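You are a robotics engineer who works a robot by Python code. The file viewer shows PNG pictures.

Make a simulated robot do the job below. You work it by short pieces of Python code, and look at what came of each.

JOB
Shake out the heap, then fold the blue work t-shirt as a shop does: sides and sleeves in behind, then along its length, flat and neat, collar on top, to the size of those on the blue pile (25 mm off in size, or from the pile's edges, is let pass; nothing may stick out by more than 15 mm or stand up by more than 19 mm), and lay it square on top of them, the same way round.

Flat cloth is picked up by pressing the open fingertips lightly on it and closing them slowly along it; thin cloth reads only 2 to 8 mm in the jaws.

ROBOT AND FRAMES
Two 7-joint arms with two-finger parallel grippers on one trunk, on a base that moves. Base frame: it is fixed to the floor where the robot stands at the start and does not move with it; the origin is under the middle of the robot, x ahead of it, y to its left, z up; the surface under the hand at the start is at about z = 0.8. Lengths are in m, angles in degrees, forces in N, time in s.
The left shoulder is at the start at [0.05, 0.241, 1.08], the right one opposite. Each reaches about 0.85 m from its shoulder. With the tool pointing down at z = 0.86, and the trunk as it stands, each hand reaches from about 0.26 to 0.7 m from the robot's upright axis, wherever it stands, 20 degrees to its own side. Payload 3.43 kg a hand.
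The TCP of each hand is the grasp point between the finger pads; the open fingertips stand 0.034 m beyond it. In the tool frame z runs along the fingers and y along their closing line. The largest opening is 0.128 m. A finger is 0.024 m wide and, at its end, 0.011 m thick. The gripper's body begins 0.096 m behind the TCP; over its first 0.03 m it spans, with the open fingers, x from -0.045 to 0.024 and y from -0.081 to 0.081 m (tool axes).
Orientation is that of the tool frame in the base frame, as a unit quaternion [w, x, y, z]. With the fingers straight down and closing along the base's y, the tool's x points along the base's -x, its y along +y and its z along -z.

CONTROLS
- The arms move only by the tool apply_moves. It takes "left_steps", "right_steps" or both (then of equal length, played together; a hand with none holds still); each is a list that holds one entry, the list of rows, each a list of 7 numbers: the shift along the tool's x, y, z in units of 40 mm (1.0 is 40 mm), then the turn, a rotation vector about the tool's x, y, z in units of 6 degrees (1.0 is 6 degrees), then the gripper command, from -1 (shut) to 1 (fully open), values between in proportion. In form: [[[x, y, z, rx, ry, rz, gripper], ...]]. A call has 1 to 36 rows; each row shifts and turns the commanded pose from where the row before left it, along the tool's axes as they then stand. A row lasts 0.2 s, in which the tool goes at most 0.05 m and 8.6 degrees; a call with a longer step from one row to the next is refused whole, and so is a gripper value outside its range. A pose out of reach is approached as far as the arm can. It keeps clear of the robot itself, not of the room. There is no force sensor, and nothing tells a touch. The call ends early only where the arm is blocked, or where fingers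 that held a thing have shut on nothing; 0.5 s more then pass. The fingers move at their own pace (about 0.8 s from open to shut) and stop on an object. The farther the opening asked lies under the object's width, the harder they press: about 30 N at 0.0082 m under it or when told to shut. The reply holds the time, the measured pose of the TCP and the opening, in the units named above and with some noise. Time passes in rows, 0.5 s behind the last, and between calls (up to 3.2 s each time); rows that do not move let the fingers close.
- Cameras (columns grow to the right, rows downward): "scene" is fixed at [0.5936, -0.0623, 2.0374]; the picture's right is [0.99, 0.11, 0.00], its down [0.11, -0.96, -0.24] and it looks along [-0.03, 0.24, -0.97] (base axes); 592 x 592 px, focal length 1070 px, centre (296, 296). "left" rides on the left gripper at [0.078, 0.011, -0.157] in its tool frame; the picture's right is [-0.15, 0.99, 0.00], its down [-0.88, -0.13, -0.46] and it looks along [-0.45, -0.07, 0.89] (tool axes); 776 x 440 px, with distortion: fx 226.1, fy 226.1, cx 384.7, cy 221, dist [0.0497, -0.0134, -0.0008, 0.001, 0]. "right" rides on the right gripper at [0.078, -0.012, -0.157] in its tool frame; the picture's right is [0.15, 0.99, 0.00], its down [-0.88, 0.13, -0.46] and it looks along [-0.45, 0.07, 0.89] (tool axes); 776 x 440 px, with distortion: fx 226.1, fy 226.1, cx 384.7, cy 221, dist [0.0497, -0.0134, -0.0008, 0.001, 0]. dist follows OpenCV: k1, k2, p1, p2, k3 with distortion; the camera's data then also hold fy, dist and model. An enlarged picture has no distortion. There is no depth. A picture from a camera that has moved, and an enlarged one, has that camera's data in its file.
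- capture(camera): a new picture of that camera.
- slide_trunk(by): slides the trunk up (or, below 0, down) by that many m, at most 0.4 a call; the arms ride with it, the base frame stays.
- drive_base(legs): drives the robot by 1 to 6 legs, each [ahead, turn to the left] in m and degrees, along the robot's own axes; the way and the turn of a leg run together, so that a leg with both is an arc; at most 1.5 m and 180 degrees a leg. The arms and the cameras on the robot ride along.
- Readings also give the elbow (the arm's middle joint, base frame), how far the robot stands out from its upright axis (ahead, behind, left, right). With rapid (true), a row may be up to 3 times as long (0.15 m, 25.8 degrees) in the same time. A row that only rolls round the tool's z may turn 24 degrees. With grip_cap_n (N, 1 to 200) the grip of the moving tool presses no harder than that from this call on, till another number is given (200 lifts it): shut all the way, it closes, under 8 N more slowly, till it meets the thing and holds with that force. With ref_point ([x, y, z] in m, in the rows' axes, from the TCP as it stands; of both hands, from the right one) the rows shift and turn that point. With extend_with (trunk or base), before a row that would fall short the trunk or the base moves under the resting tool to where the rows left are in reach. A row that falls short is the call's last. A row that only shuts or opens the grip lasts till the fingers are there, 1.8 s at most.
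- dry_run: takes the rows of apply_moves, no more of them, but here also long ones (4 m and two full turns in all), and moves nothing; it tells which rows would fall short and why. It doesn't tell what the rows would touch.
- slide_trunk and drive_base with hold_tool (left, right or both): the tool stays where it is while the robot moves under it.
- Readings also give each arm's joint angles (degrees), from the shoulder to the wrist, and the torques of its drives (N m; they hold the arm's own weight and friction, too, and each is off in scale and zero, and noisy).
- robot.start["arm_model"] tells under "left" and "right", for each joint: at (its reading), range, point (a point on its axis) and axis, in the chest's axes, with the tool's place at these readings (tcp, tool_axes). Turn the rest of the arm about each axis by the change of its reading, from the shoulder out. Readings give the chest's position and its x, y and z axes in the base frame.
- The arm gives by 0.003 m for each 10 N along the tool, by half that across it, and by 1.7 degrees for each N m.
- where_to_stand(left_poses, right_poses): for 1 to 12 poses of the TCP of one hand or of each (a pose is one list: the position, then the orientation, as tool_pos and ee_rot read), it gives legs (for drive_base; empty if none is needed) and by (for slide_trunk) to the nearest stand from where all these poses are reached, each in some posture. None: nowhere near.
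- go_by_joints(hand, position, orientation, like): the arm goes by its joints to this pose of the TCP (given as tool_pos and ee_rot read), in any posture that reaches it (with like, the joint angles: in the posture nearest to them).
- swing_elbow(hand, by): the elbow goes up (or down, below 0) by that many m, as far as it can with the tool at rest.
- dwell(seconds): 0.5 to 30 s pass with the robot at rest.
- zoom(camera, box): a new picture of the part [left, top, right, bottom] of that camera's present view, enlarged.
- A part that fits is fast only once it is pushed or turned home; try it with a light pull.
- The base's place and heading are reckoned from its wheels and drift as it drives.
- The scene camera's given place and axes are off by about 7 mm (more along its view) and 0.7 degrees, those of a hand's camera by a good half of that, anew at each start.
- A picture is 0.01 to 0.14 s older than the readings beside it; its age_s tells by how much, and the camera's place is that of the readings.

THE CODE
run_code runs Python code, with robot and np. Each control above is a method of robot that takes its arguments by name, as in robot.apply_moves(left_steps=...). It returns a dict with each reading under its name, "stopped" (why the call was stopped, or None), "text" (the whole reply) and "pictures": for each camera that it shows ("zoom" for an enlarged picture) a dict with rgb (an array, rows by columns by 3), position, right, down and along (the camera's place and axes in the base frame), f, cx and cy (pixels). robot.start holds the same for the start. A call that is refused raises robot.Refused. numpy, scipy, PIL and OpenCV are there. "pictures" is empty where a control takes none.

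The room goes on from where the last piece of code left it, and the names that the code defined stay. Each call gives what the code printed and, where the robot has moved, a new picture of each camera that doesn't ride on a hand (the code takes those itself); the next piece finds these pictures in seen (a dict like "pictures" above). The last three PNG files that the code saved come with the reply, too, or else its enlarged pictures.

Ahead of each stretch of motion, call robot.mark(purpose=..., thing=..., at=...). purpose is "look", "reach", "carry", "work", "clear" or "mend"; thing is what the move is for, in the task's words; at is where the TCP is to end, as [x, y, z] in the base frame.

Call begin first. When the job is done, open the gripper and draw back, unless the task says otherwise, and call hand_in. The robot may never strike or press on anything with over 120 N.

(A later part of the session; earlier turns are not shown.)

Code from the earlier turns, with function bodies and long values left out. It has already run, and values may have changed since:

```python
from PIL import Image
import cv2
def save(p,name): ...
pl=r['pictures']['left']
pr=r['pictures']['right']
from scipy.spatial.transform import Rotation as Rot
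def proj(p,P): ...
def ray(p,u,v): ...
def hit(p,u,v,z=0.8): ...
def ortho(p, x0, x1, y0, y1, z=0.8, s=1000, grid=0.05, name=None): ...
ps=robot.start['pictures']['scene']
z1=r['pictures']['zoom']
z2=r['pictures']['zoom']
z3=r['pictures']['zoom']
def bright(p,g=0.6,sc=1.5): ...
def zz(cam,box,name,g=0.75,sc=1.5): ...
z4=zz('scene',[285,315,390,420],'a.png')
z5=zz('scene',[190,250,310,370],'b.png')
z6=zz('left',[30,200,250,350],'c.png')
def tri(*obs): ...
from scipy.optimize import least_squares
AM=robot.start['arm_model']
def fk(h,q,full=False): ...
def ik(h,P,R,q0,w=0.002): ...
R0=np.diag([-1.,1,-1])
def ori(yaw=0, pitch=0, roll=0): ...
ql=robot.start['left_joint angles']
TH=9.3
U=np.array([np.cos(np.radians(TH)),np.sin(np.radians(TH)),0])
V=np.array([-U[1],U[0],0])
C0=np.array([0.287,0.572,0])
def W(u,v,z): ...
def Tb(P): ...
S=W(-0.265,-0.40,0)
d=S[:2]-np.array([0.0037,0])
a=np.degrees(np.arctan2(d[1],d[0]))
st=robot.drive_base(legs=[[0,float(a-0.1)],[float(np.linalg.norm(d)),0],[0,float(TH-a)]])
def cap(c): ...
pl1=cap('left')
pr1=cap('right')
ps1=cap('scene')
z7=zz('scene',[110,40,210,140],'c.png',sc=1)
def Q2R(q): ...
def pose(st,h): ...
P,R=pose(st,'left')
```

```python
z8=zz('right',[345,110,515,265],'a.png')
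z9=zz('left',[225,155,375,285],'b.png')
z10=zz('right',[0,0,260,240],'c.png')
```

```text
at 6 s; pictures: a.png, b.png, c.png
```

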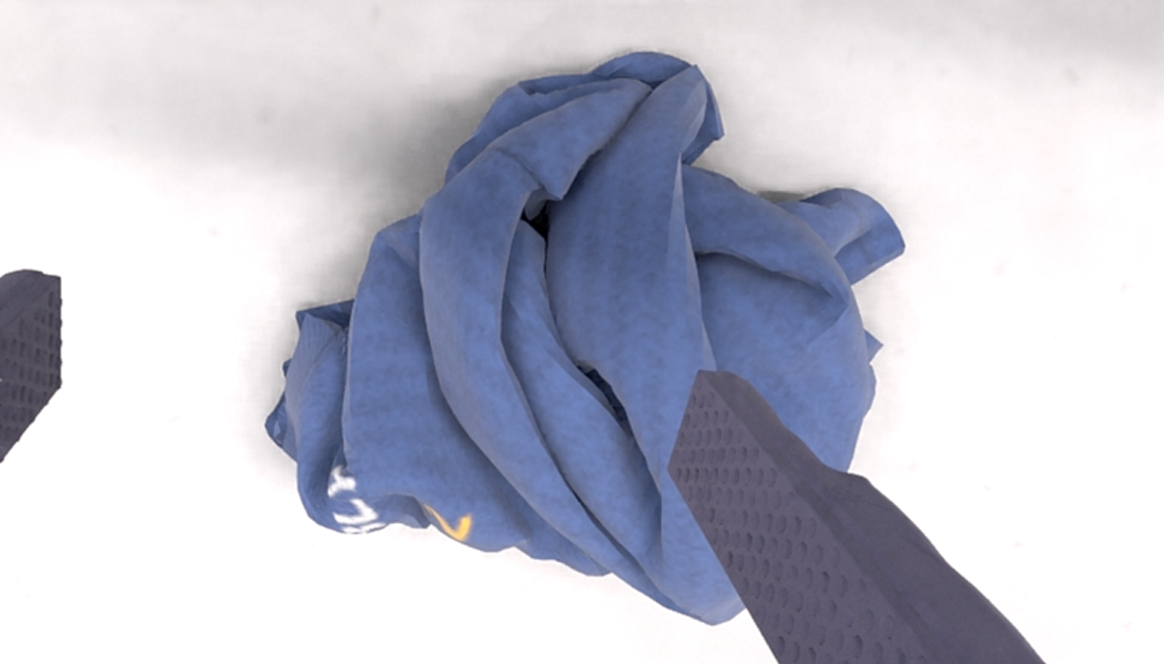

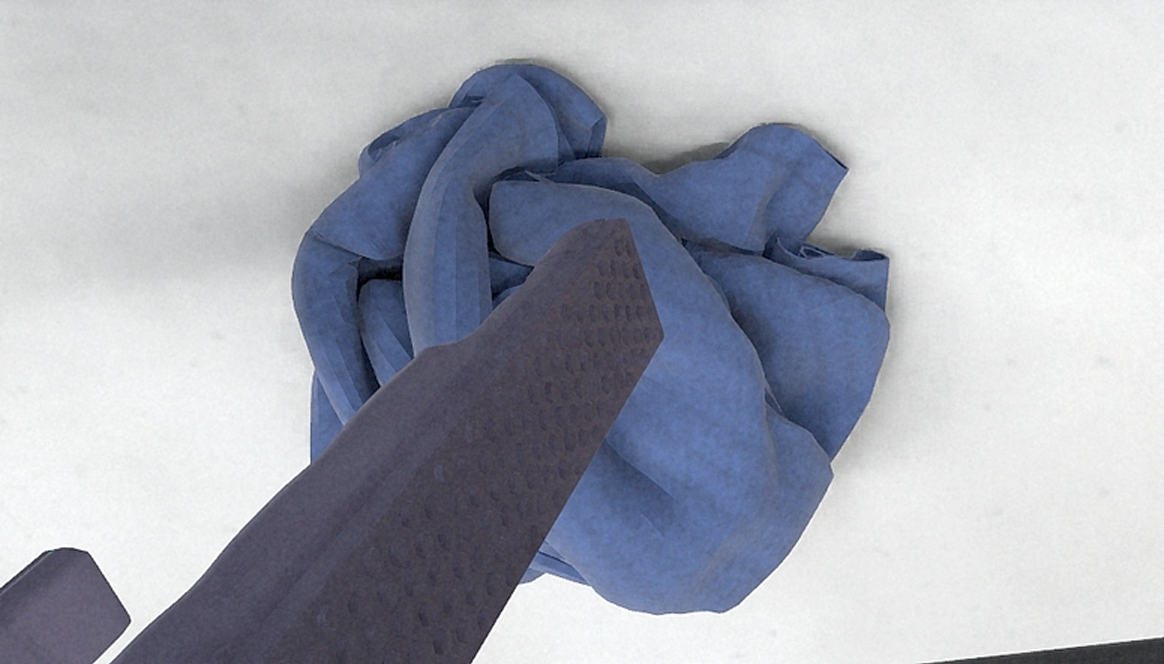

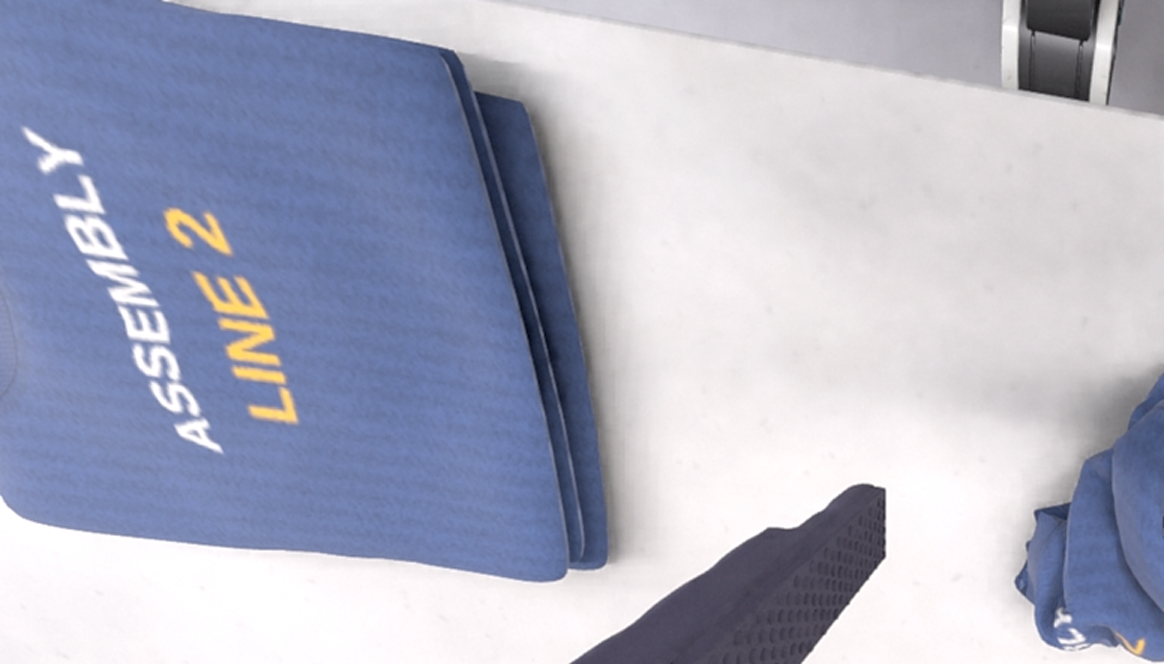

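```python
s=1/1.5
def adj(p,kind,x,tool=None,old=False):
    q=dict(p); i={'scene':0,'left':6,'right':12}[kind]
    B=np.stack([p['right'],p['down'],p['along']],1).astype(float)
    # correction in the camera's own axes
    B2=B@Rot.from_rotvec(np.radians(x[i+3:i+6])).as_matrix(); pos=np.array(p['position'])+B@x[i:i+3]
    if old and kind!='scene':
        Rz=Rot.from_euler('z',x[20],degrees=True).as_matrix(); pos=Rz@pos+np.array([x[18],x[19],0]); B2=Rz@B2
    q['position']=pos; q['right'],q['down'],q['along']=B2.T; return q
Sn=lambda p,u,v:(p,'scene',False,u,v)
L0=lambda p,u,v:(p,'left',True,u,v); R0_=lambda p,u,v:(p,'right',True,u,v)
L1=lambda p,u,v:(p,'left',False,u,v); R1=lambda p,u,v:(p,'right',False,u,v)
OBS={
'corner':[Sn(ps,104,35),L0(pl,582,65),R0_(pr,766,117),L1(pl1,471,67),R1(pr1,689,80)],
'A':[Sn(z1,37,282),L0(z3,336,89),R1(z8,697*s,65*s),L1(z9,517*s,75*s)],
'B':[Sn(z1,156,62),L0(z3,524,117),R1(z8,904*s,251*s),L1(z9,848*s,168*s)],
'C':[Sn(z1,237,45),L0(z3,545,164),R1(z8,882*s,345*s),L1(z9,888*s,257*s)],
'D':[Sn(z5,338*s,512*s),L0(z3,284,209),R1(z8,562*s,198*s)],
'E':[Sn(z5,186*s,172*s),L0(z3,378,102),R1(z8,722*s,135*s),L1(z9,606*s,120*s)],
'two':[Sn(z4,636*s,58*s),R1(z8,462*s,538*s)],
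'colfar':[Sn(z4,595*s,822*s),R1(z8,266*s,428*s)],
'Y':[R0_(z2,320,177),L0(z6,482*s,328*s),R1(z10,24*s,130*s)],
'low':[R0_(z2,594,97),L0(z6,818*s,97*s),R1(z10,522*s,101*s)],
}
P,R=pose(st,'left'); Pr,Rr=pose(st,'right')
FIX=[(P+R@np.array([0,-.075,.034]),Sn(z7,320,445),0.002),
     (P+R@np.array([0,-.064,.034]),L1(pl1,313,210),0.0015),(P+R@np.array([0,.064,.034]),L1(pl1,459,188),0.0015),
     (Pr+Rr@np.array([0,-.064,.034]),R1(pr1,307.5,187),0.0015),(Pr+Rr@np.array([0,.064,.034]),R1(pr1,453,209),0.0015)]
def perp(q,u,v,X):
    d=ray(q,u,v); e=X-q['position']; return e-d*(e@d)
sig=np.r_[[.007,.007,.012],[.7]*3,[.003]*3,[.4]*3,[.003]*3,[.4]*3,.012,.012,.8]
def res(x,out=False):
    r=list(x/sig); pts={}
    for k,ob in OBS.items():
        cams=[(adj(p,kd,x,old=o),u,v) for p,kd,o,u,v in ob]
        A=np.zeros((3,3)); b=np.zeros(3)
        for q,u,v in cams:
            d=ray(q,u,v); M=np.eye(3)-np.outer(d,d); A+=M; b+=M@q['position']
        X=np.linalg.solve(A,b); es=[perp(q,u,v,X) for q,u,v in cams]
        pts[k]=(np.round(X,4),[round(np.linalg.norm(e)*1000,1) for e in es])
        for e in es: r+=list(e/(0.003 if k=='corner' else 0.0015))
    for X,(p,kd,o,u,v),sg in FIX:
        e=perp(adj(p,kd,x,old=o),u,v,X); r+=list(e/sg)
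        if out: print('fix',np.round(e*1000,1))
    return pts if out else np.array(r)
sol=least_squares(res,np.zeros(21),x_scale=sig,loss='soft_l1'); CAL=sol.x; print(np.round(CAL,4))
for k,v in res(CAL,True).items(): print(k,v)
```

```text
[ 2.100e-03 -3.300e-03  4.800e-03  7.520e-01  6.057e-01 -2.290e-02
  6.000e-04  6.000e-04  2.900e-03 -2.780e-01 -2.828e-01  6.640e-02
 -2.000e-04  2.100e-03  4.500e-03 -4.930e-02  3.708e-01 -8.330e-02
 -0.000e+00  4.200e-03 -3.420e-02]
fix [0.1 0.2 0.1]
fix [-0.5  1.4 -0.7]
fix [ 1.  -1.6 -0.2]
fix [0.9 1.2 0.1]
fix [-0.1 -0.6 -0.3]
corner (array([0.2902, 0.5785, 0.7932]), [np.float64(0.8), np.float64(2.3), np.float64(0.5), np.float64(0.7), np.float64(1.1)])
A (array([0.4531, 0.2526, 0.8174]), [np.float64(0.1), np.float64(0.3), np.float64(0.3), np.float64(0.2)])
B (array([0.4941, 0.373 , 0.8059]), [np.float64(0.7), np.float64(0.9), np.float64(0.7), np.float64(0.8)])
C (array([0.5333, 0.3872, 0.8037]), [np.float64(0.2), np.float64(0.1), np.float64(0.7), np.float64(0.6)])
D (array([0.5085, 0.2114, 0.8642]), [np.float64(0.3), np.float64(0.1), np.float64(0.4)])
E (array([0.4732, 0.2785, 0.8029]), [np.float64(0.5), np.float64(1.6), np.float64(0.5), np.float64(1.5)])
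two (array([0.6477, 0.2223, 0.8718]), [np.float64(0.3), np.float64(0.3)])
colfar (array([0.6559, 0.1327, 0.8018]), [np.float64(0.7), np.float64(0.7)])
Y (array([ 0.544 , -0.3778,  0.8462]), [np.float64(0.1), np.float64(0.3), np.float64(0.3)])
low (array([ 0.4611, -0.1813,  0.8057]), [np.float64(0.1), np.float64(0.2), np.float64(0.2)])
at 6 s; pictures: none, as the robot has not moved
```

```python
def cal(p,kind,old=False): return adj(p,kind,CAL,old=old)
def cap(c): return cal(robot.capture(camera=c)['pictures'][c],c)
def zz(cam,box,name=None,g=0.75,sc=1.5):
    z=robot.zoom(camera=cam,box=[int(b) for b in box])['pictures']['zoom']
    if name: Image.fromarray(bright(z,g,sc)).save(name)
    return cal(z,cam)
C0=np.array([0.290,0.5785,0])
for p,pts in ((cal(pr,'right',True),[(0,127),(200,126),(400,124),(600,119),(766,117)]),(cal(pl,'left',True),[(0,262),(200,194),(400,127),(582,65)]),(cal(ps,'scene'),[(104,35),(106,300),(108,430)])):
    print(np.round(Tb(np.array([hit(p,u,v,0.797) for u,v in pts]))[:,:2],3).tolist())
def warp(p,u0,u1,v0,v1,z,s):
    H=int(round((u1-u0)*s)); Wd=int(round((v1-v0)*s))
    uu=u1-(np.arange(H)+.5)/s; vv=v1-(np.arange(Wd)+.5)/s
    UU,VV=np.meshgrid(uu,vv,indexing='ij')
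    X=C0+UU[...,None]*U+VV[...,None]*V+np.array([0,0,z])
    uv=np.nan_to_num(proj(p,X),nan=-10).astype(np.float32)
    return cv2.remap(np.asarray(p['rgb']).astype(np.uint8),uv[...,0],uv[...,1],cv2.INTER_CUBIC)
def top(p,u0=-0.08,u1=0.68,v0=-0.80,v1=0.05,z=0.803,s=1200,grid=0.05,name='a.png',g=0.75,marks=(),im=None):
    if im is None: im=warp(p,u0,u1,v0,v1,z,s)
    im=(np.clip(im/255*1.2,0,1)**g*255).astype(np.uint8); H,Wd=im.shape[:2]
    if grid:
        o=im.copy(); gu=np.arange(np.ceil(u0/grid)*grid,u1,grid); gv=np.arange(np.ceil(v0/grid)*grid,v1,grid)
        for a in gu: r=int((u1-a)*s); cv2.line(o,(0,r),(Wd,r),(255,160,0),1)
        for a in gv: c=int((v1-a)*s); cv2.line(o,(c,0),(c,H),(255,160,0),1)
        im=cv2.addWeighted(im,.7,o,.3,0)
        for a in gu: cv2.putText(im,'%.2f'%a,(2,int((u1-a)*s)-2),0,.42,(255,0,0),1)
        for a in gv: cv2.putText(im,'%.2f'%a,(int((v1-a)*s)+1,12),0,.4,(255,0,0),1)
    for m in marks: cv2.circle(im,(int((v1-m[1])*s),int((u1-m[0])*s)),4,(255,0,0),1)
    if name: Image.fromarray(im).save(name)
    return im
zs=zz('scene',[110,380,320,590]); zr=zz('right',[210,40,430,190]); 
def hp(im):
    g=cv2.cvtColor(im,cv2.COLOR_RGB2GRAY).astype(np.float32); return cv2.GaussianBlur(g,(0,0),1.5)-cv2.GaussianBlur(g,(0,0),6)
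zs2=zz('scene',[170,40,330,200]); zl2=zz('left',[320,85,470,185])
for z in np.arange(0.785,0.812,0.002):
    a=hp(warp(zs2,0.10,0.20,-0.17,-0.04,z,1000)); b=hp(warp(zl2,0.10,0.20,-0.17,-0.04,z,1000)); c=hp(warp(cal(pr1,'right'),0.10,0.20,-0.17,-0.04,z,1000))
    print(round(z,3),round(np.corrcoef(a.ravel(),b.ravel())[0,1],3),round(np.corrcoef(a.ravel(),c.ravel())[0,1],3))
z4c=cal(z4,'scene'); z8c=cal(z8,'right')
X,e=tri((z4c,140*s,720*s),(z8c,300*s,324*s)); print(Tb(X),e)
X,e=tri((z4c,185*s,778*s),(z8c,296*s,312*s)); print(Tb(X),e)
X,e=tri((z1c:=cal(z1,'scene'),213,508),(z8c,376*s,233*s)); print(Tb(X),e)
top(z4c,0.19,0.34,-0.54,-0.39,z=0.82,s=5000,grid=0.01);
```

```text
[[0.0, -1.286], [0.002, -0.951], [-0.001, -0.616], [-0.0, -0.284], [-0.0, -0.007]]
[[-0.002, -1.308], [-0.003, -0.733], [-0.003, -0.301], [0.001, -0.0]]
[[-0.0, -0.002], [0.001, -0.351], [0.002, -0.506]]
0.785 -0.031 0.421
0.787 -0.047 0.457
0.789 -0.06 0.495
0.791 -0.073 0.52
0.793 -0.077 0.531
0.795 -0.079 0.533
0.797 -0.077 0.527
0.799 -0.074 0.485
0.801 -0.074 0.418
0.803 -0.077 0.35
0.805 -0.076 0.308
0.807 -0.076 0.271
0.809 -0.086 0.233
0.811 -0.107 0.204
[ 0.22678792 -0.48695041  0.8305    ] [0.0004, 0.0004]
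[ 0.23312685 -0.49031908  0.797     ] [0.0, 0.0]
[ 0.1879153  -0.46072371  0.8186    ] [0.0006, 0.0006]
at 6 s; pictures: a.png
```

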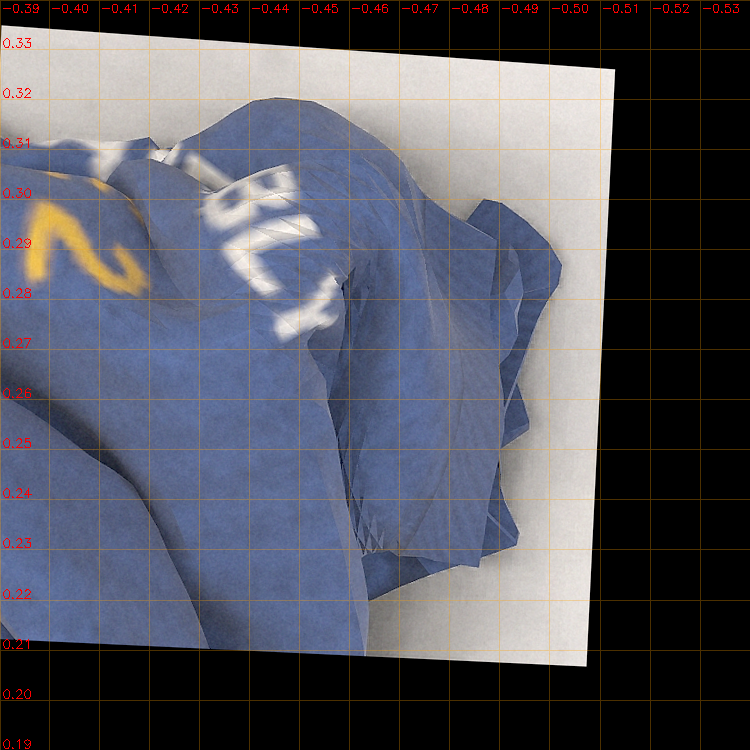

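```python
from scipy.interpolate import PchipInterpolator
from scipy.spatial.transform import RotationSpline
ZT=0.795; TIP=0.034
GAP={'left':0.128,'right':0.128}
CMD={}
def O(yaw=0,pitch=0,roll=0): return ori(TH+yaw,pitch,roll)
def tipof(st,h):
    P,R=pose(st,h); return Tb(P+R[:,2]*TIP)
def angles(R):
    M=Rot.from_euler('z',-TH,degrees=True).as_matrix()@R@R0.T
    y,r,p=Rot.from_matrix(M).as_euler('ZXY',degrees=True); return np.array([y,-p,r])
def cur(h):
    P,R=pose(st,h)
    if h in CMD:
        Pc,Rc=CMD[h]
        if USECMD and np.linalg.norm(Pc-P)<0.012 and np.linalg.norm(Rot.from_matrix(Rc.T@R).as_rotvec())<0.04: return Pc,Rc
    return P,R
USECMD=False
def plan(h,wps,ns,lin=False):
    # wps: (u,v,z of the fingertips, yaw,pitch,roll, gap) ; ns: rows for each leg
    P,R=cur(h); k=[np.r_[Tb(P+R[:,2]*TIP),angles(R),GAP[h]]]
    for w in wps:
        k.append(np.array([k[-1][i] if (w is None or w[i] is None) else w[i] for i in range(7)],float))
    k=np.array(k); t=np.r_[0,np.cumsum(ns)].astype(float); tt=np.arange(1,int(t[-1])+1)
    if lin: Y=np.stack([np.interp(tt,t,k[:,i]) for i in range(7)],1)
    else:
        Y=PchipInterpolator(np.r_[-2,t,t[-1]+2],np.vstack([k[0],k,k[-1]]))(tt) if len(wps)>1 else None
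        if Y is None:
            a=tt/t[-1]; a=0.5*a+0.5*(3*a*a-2*a**3); Y=k[0]+a[:,None]*(k[1]-k[0])
        Y[:,6]=np.interp(tt,t,k[:,6])
    return Y
def torows(h,Y):
    P,R=cur(h); rows=[]; poses=[]
    for y in Y:
        R2=O(*y[3:6]); P2=W(*y[:3])-R2[:,2]*TIP
        rows.append([*map(float,R.T@(P2-P)/0.04),*map(float,np.degrees(Rot.from_matrix(R.T@R2).as_rotvec())/6),float(np.clip(y[6]/0.064-1,-1,1))])
        P,R=P2,R2; poses.append((P,R))
    return rows,poses
def show():
    for h in ('left','right'):
        P,R=pose(st,h); e=(P-CMD[h][0])*1000 if h in CMD else np.zeros(3)
        print(h,'tip',np.round(tipof(st,h),4),'ang',np.round(angles(R),1),'gap',st[h+'_finger_gap'],'err',np.round(e,1),'q',st[h+'_joint angles'],'tq',st[h+'_joint torques'])
    print('t',st['t'],'chest',st['chest position'],'stopped',st['stopped'])
def run(YL=None,YR=None,dry=False,quiet=False,**kw):
    global st
    args={}; ends={}
    for h,Y in (('left',YL),('right',YR)):
        if Y is None: continue
        rows,poses=torows(h,Y); a=np.array(rows); args[h+'_steps']=[rows]; ends[h]=(poses[-1],Y[-1][6])
        m1=np.linalg.norm(a[:,:3],axis=1).max()*0.04; m2=np.linalg.norm(a[:,3:6],axis=1).max()*6
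        if dry: print(h,len(rows),'rows, max step %.3f m %.1f deg'%(m1,m2))
    if dry:
        r=robot.dry_run(**args); print(r['text']); return r
    r=robot.apply_moves(**args,**kw); st=r
    for h,(e,g) in ends.items(): CMD[h]=e; GAP[h]=g
    if not quiet: show()
    if r['stopped']: print(r['text'])
    return r
def mv(L=None,R=None,ns=(10,),lin=False,**kw):
    return run(plan('left',L,ns,lin) if L else None,plan('right',R,ns,lin) if R else None,**kw)
def tcp(w): return [float(a) for a in W(*w[:3])-O(*w[3:6])[:,2]*TIP]
def mark(p,w,thing='blue work t-shirt'): robot.mark(purpose=p,thing=thing,at=tcp(w))
show()
Lw=[(0.12,-0.27,1.02,0,6,0,0.09),(0.232,-0.482,0.90,0,12,0,0.05)]
Rw=[(0.14,-0.66,1.04,0,0,20,0.128),(0.12,-0.78,1.06,0,0,45,0.128)]
mv(Lw,Rw,ns=(7,8),dry=True);
```

```text
left tip [ 0.1013 -0.1598  1.0593] ang [-0.5 -0.  -0.1] gap 0.1278 err [0. 0. 0.] q [152.7, 47.2, -122.1, 105.0, 132.0, -98.1, 49.0] tq [12.44, -3.7, 5.22, -3.95, 0.04, 0.08, 0.06]
right tip [ 0.1674 -0.461   1.0317] ang [-0.6  0.   0.1] gap 0.1278 err [0. 0. 0.] q [124.2, 18.1, -96.3, 83.3, -58.2, 98.3, -114.3] tq [13.18, 0.48, 6.45, -3.37, -0.02, 0.11, -0.12]
t 6.2 chest [0.0894, 0.1405, 1.0802] stopped None
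left 15 rows, max step 0.045 m 1.1 deg
right 15 rows, max step 0.041 m 4.1 deg
every row is in reach
at 6 s; pictures: scene
```

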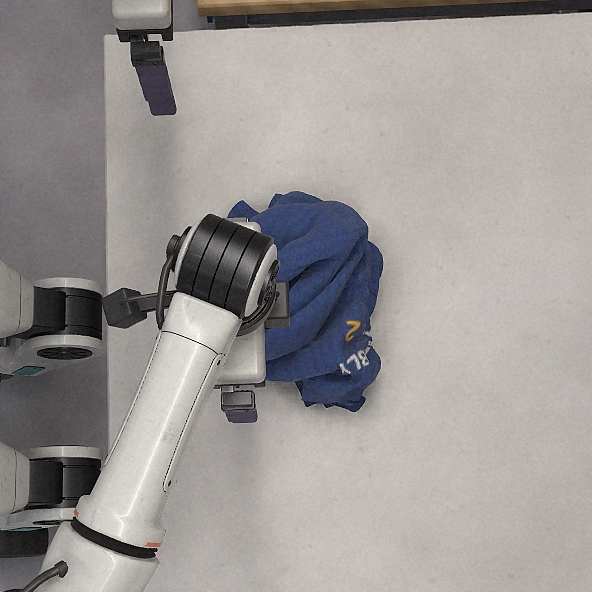

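```python
Rw=[(0.16,-0.67,1.04,0,0,0,0.128),(0.17,-0.88,1.05,0,0,0,0.128)]
mark('reach',(0.238,-0.485,0.80,0,12,0))
mv(Lw,Rw,ns=(7,8))
pl2=cap('left'); pr2=cap('right'); save(pl2,'a.png'); save(pr2,'b.png')
z11=zz('left',[300,130,470,270],'c.png')
```

```text
left tip [ 0.2311 -0.4825  0.8991] ang [-0.2 11.8  0.2] gap 0.05 err [-0.7 -0.7 -0.9] q [123.5, -8.4, -119.8, 72.8, 122.5, -68.1, 69.4] tq [19.37, 3.11, 4.4, -4.26, -0.21, 0.17, 0.08]
right tip [ 0.1693 -0.8805  1.0507] ang [-0.1  0.   0.1] gap 0.1278 err [-0.6 -0.6  0.7] q [132.8, 61.4, -107.8, 72.0, -77.0, 115.2, -170.4] tq [10.44, -6.74, 5.98, -0.88, -0.1, 0.06, -0.15]
t 9.7 chest [0.0894, 0.1404, 1.0811] stopped None
at 10 s; pictures: scene, a.png, b.png, c.png
```

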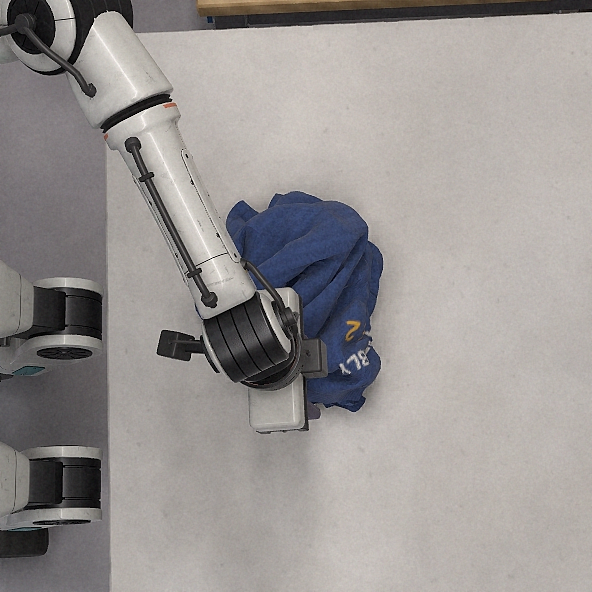

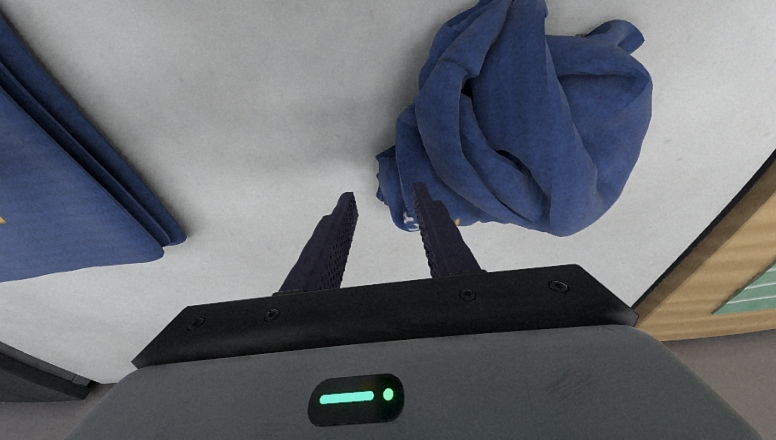

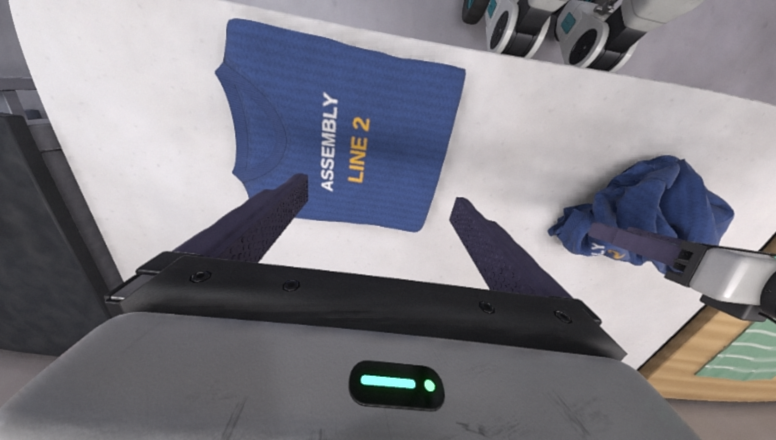

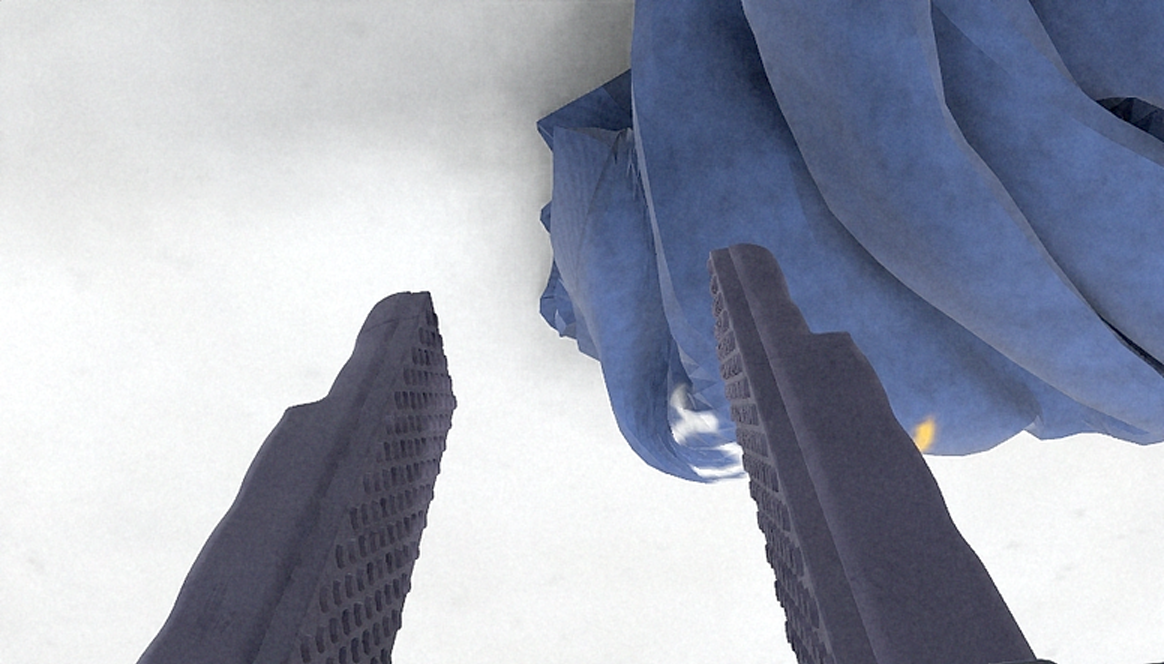

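```python
z12=zz('right',[200,5,480,245],'b.png')
z10c=cal(z10,'right')
top(z12,-0.02,0.38,-1.22,-0.72,z=0.846,s=2200,grid=0.02,name='a.png');
top(z10c,-0.02,0.38,-1.22,-0.72,z=0.846,s=2200,grid=0.02,name='c.png');
```

```text
at 10 s; pictures: b.png, a.png, c.png
```

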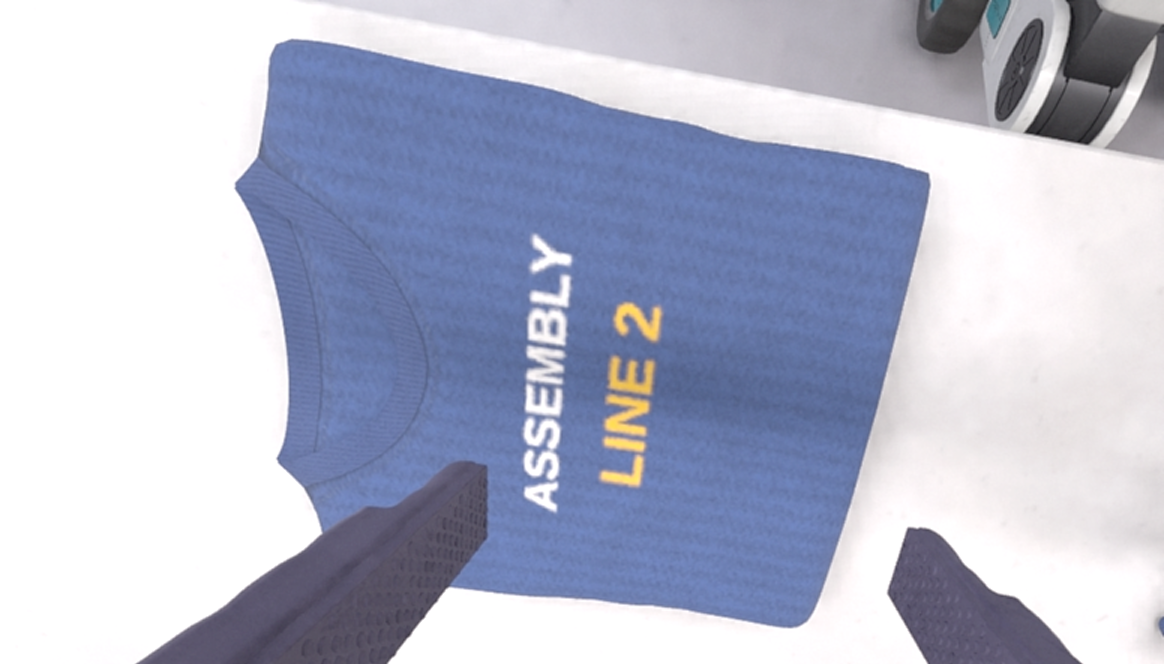

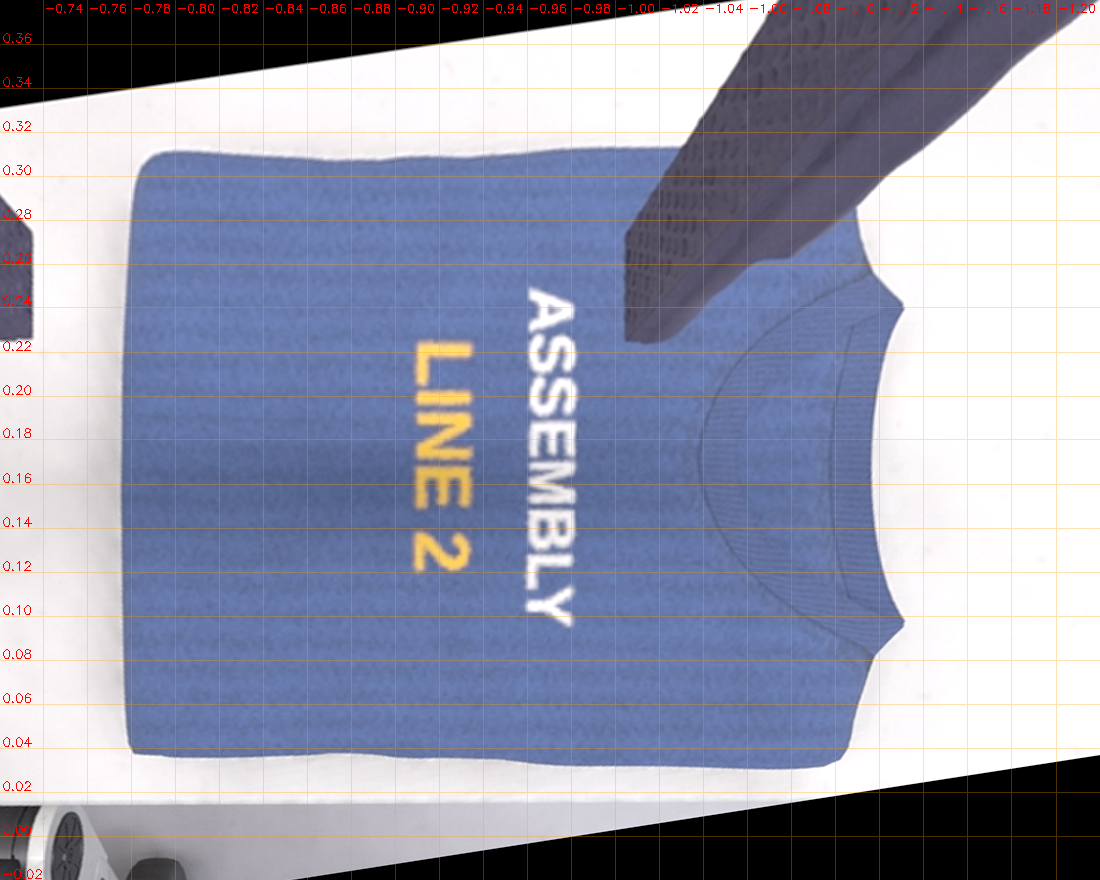

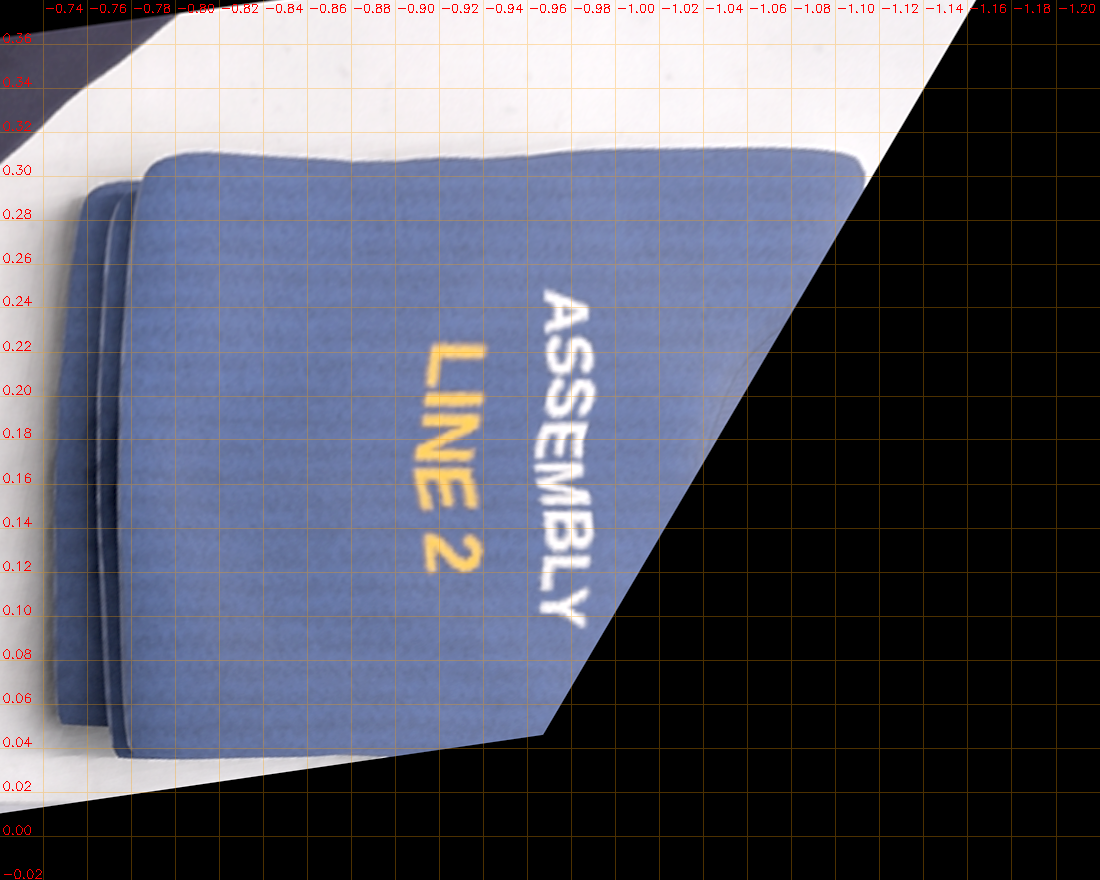

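```python
PILE=dict(u0=0.033,u1=0.311,v0=-1.131,v1=-0.776,z=0.846)
mark('reach',(0.238,-0.486,0.80,0,12,0))
mv([(0.238,-0.487,0.84,0,8,0,0.046),(0.238,-0.486,0.800,0,5,0,0.046),(None,None,None,None,None,None,0.02),(None,None,None,None,None,None,0.0),None],ns=(3,4,2,2,2))
z11=zz('left',[300,130,470,270],'c.png')
```

```text
left tip [ 0.2407 -0.4841  0.8087] ang [0.5 6.1 0.5] gap 0.0031 err [1.7 1.8 8.6] q [108.5, -10.6, -120.4, 63.6, 117.0, -68.3, 66.6] tq [11.01, -0.33, 3.15, -0.42, 0.6, 1.03, 0.06]
right tip [ 0.1683 -0.8801  1.0514] ang [-0.1  0.1 -0. ] gap 0.1278 err [-1.8 -0.3  1.4] q [132.8, 61.4, -107.8, 72.0, -77.0, 115.2, -170.3] tq [10.58, -6.76, 5.84, -0.93, -0.05, 0.08, -0.14]
t 13.1 chest [0.0883, 0.1405, 1.081] stopped None
at 13 s; pictures: scene, c.png
```

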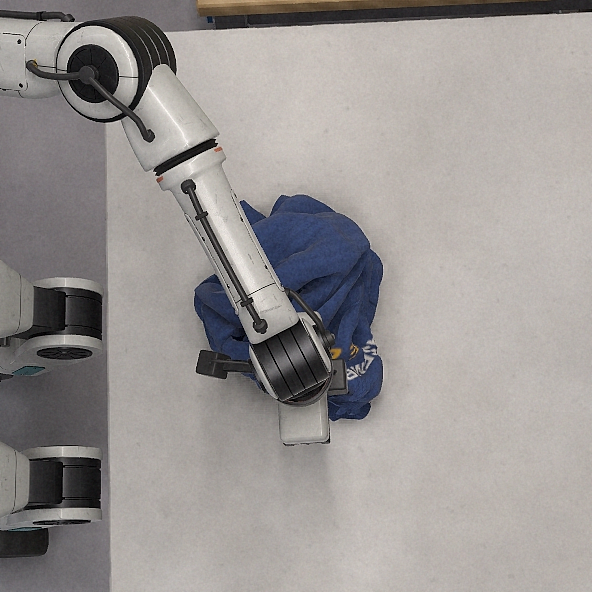

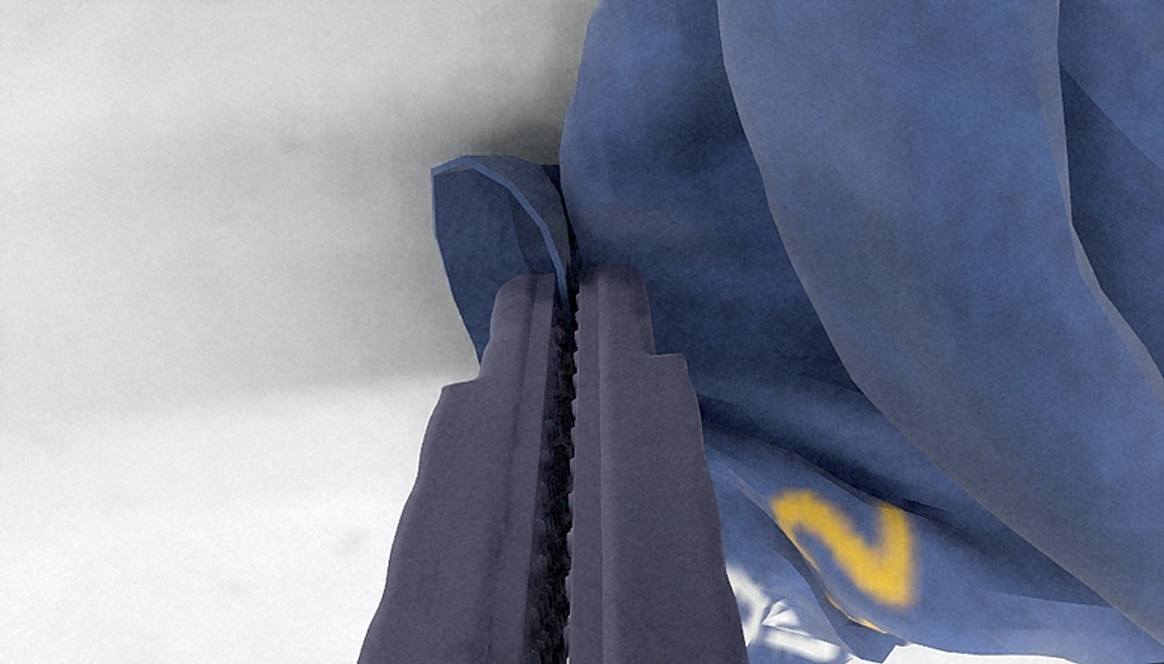

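```python
Lw=[(0.235,-0.475,0.90,0,10,0,0),(0.22,-0.42,1.22,0,50,0,0),(0.22,-0.36,1.62,0,90,0,0)]
Rw=[(0.16,-0.87,1.05,0,3,5,0.128),(0.14,-0.80,1.05,0,10,35,0.128),(0.13,-0.70,1.05,0,15,65,0.128)]
mv(Lw,Rw,ns=(4,10,12),dry=True);
```

```text
left 26 rows, max step 0.042 m 4.9 deg
right 26 rows, max step 0.010 m 3.5 deg
every row is in reach
at 13 s; pictures: scene
```

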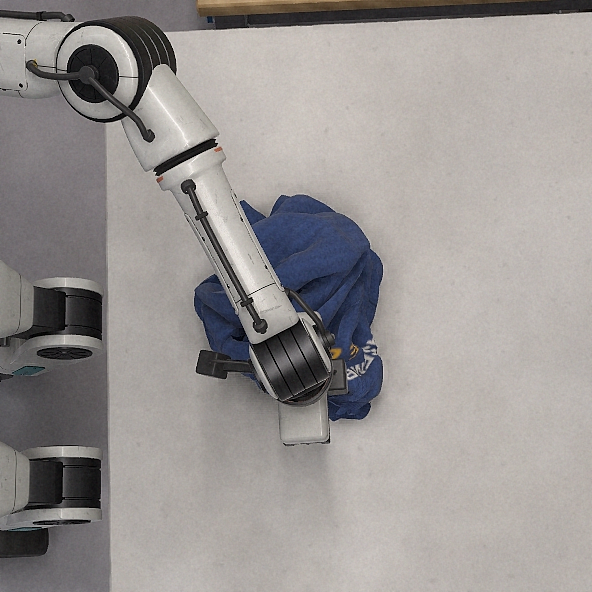

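```python
YL=plan('left',Lw,(4,10,12)); YR=plan('right',Rw,(4,10,12))
mark('work',Lw[-1])
run(YL[:10],YR[:10])
z11=zz('left',[260,60,510,280],'c.png'); save(cap('right'),'b.png')
```

```text
left tip [ 0.2264 -0.4419  1.0777] ang [-0.  31.3 -0.6] gap 0.0031 err [ 2.5  2.8 -7.4] q [144.1, 3.5, -110.9, 86.9, 114.9, -73.2, 76.3] tq [14.68, 3.47, 4.12, -5.99, -0.53, 0.32, -0.02]
right tip [ 0.1477 -0.832   1.0493] ang [ 0.2  7.3 21.9] gap 0.1278 err [ 0.9  0.5 -0.6] q [132.3, 74.3, -102.5, 79.8, -61.5, 108.7, -164.3] tq [8.92, -8.06, 6.17, -0.4, 0.34, -0.09, -0.17]
t 15.6 chest [0.0896, 0.1404, 1.0804] stopped None
at 16 s; pictures: scene, c.png, b.png
```

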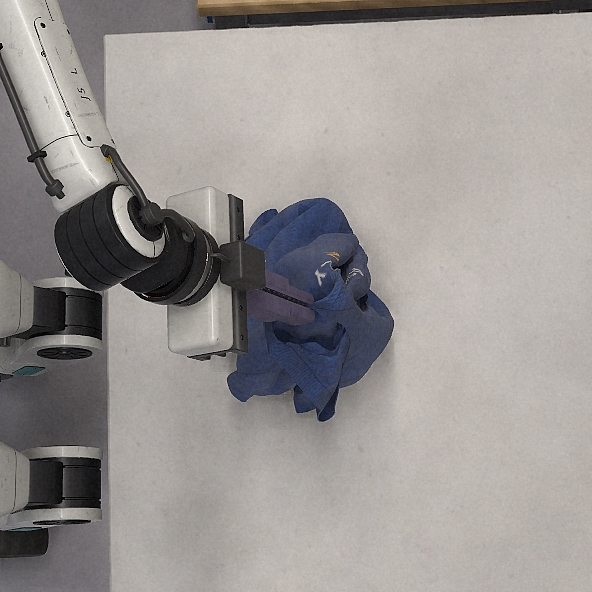

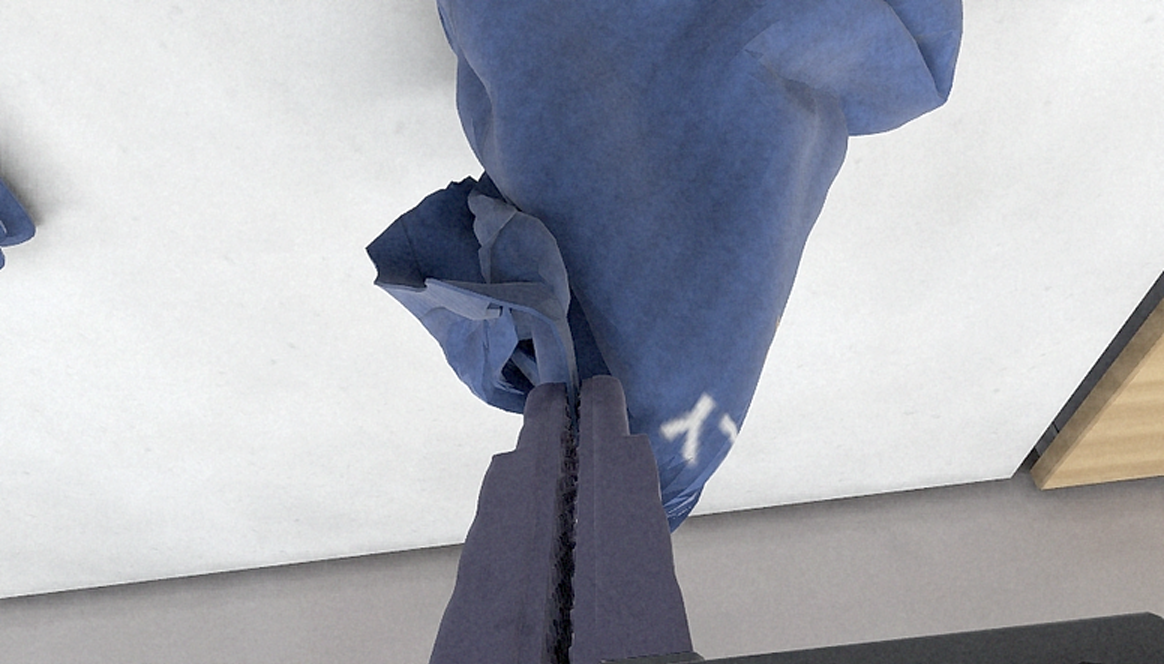

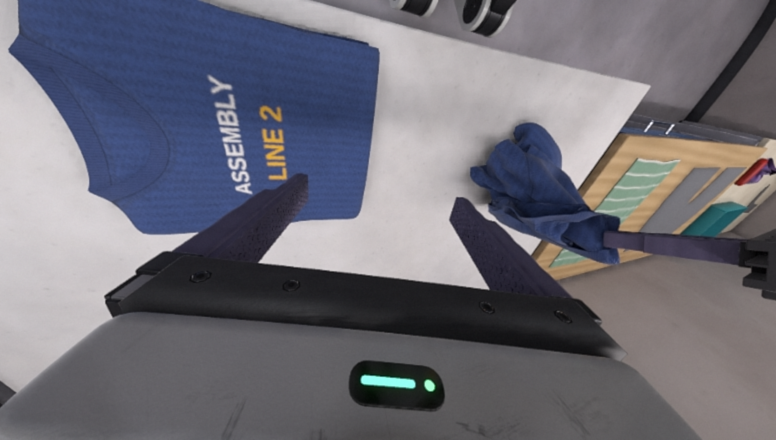

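```python
for h in ('left','right'): CMD[h]=pose(st,h)
USECMD=True
run(YL[10:],YR[10:])
pr3=cap('right'); Image.fromarray(np.rot90(bright(pr3,sc=1.5),1).copy()).save('b.png'); pl3=cap('left'); save(pl3,'c.png')
```

```text
left tip [ 0.2216 -0.3599  1.6197] ang [-0.5 89.8 -0.2] gap 0.0031 err [ 1.6  0.6 -0.2] q [160.0, -4.3, -80.5, 30.5, 70.4, -78.6, 35.3] tq [9.47, 3.54, 1.3, -2.24, -0.66, 1.34, 0.05]
right tip [ 0.1305 -0.7004  1.0505] ang [-0.4 14.7 65.3] gap 0.1278 err [ 0.6 -0.4  0.3] q [122.6, 94.6, -105.9, 101.8, -29.5, 76.5, -161.2] tq [5.71, -6.03, 6.79, -0.12, 0.91, -0.41, -0.14]
t 21.2 chest [0.0895, 0.1403, 1.0806] stopped None
at 22 s; pictures: scene, b.png, c.png
```

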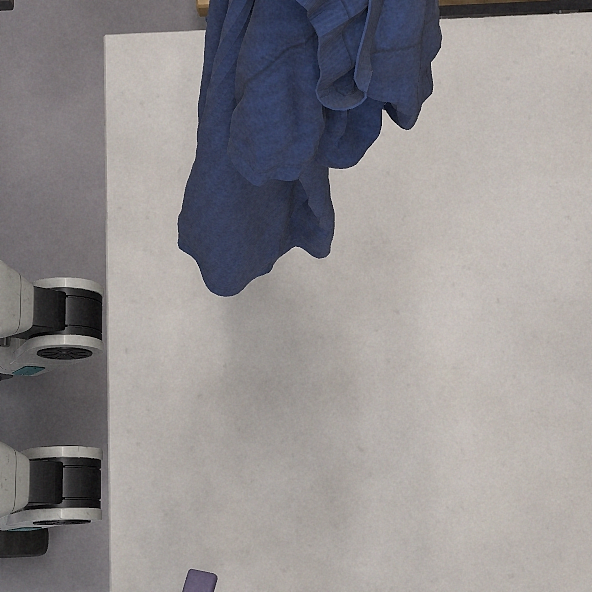

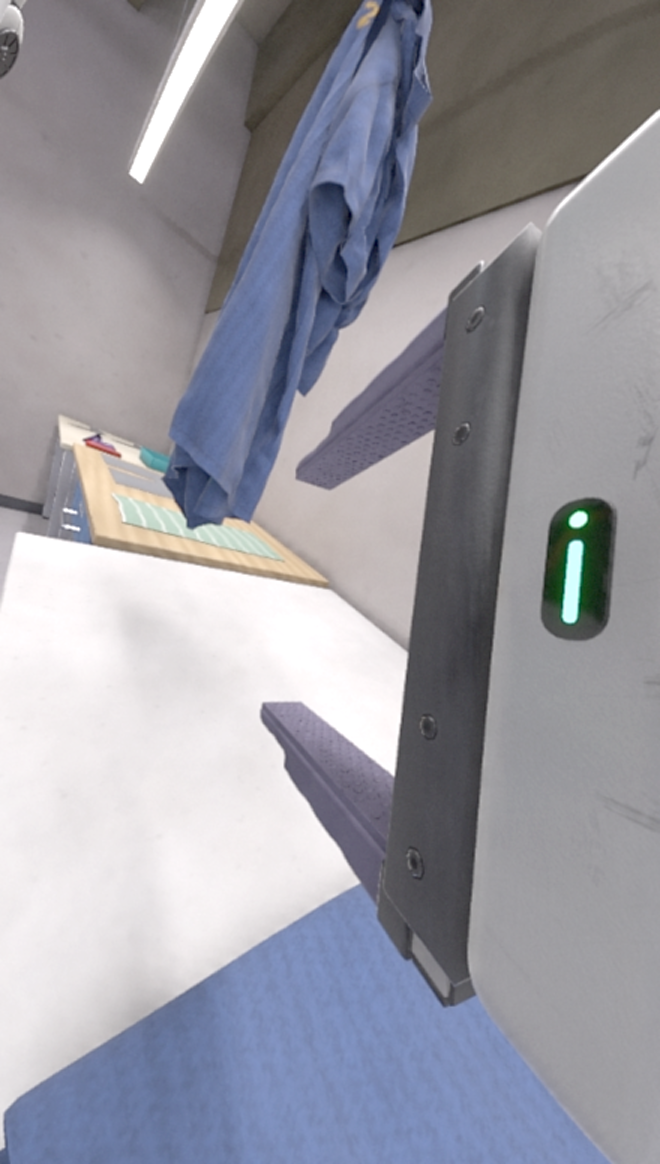

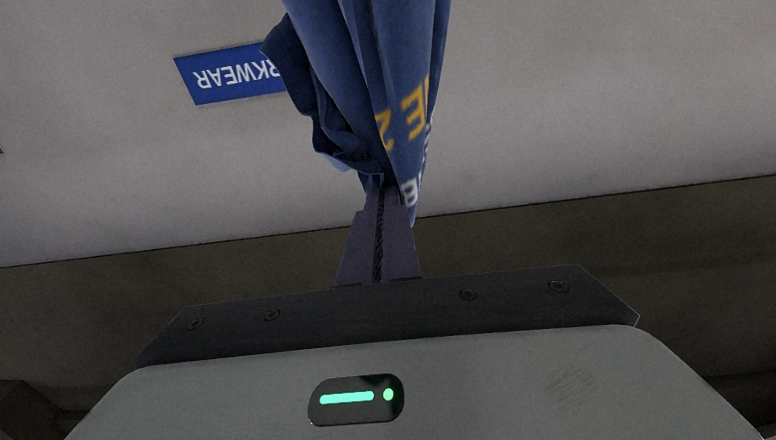

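```python
def zrot(cam,box,name,k=1,g=0.75,sc=1.5):
    z=robot.zoom(camera=cam,box=[int(b) for b in box])['pictures']['zoom']
    Image.fromarray(np.rot90(bright(z,g,sc),k).copy()).save(name); return cal(z,cam)
z13=zrot('right',[410,90,590,230],'a.png')
z14=zrot('right',[520,130,776,310],'b.png')
z15=zz('scene',[160,0,460,300],'c.png',sc=1.7)
```

```text
at 23 s; pictures: a.png, b.png, c.png
```

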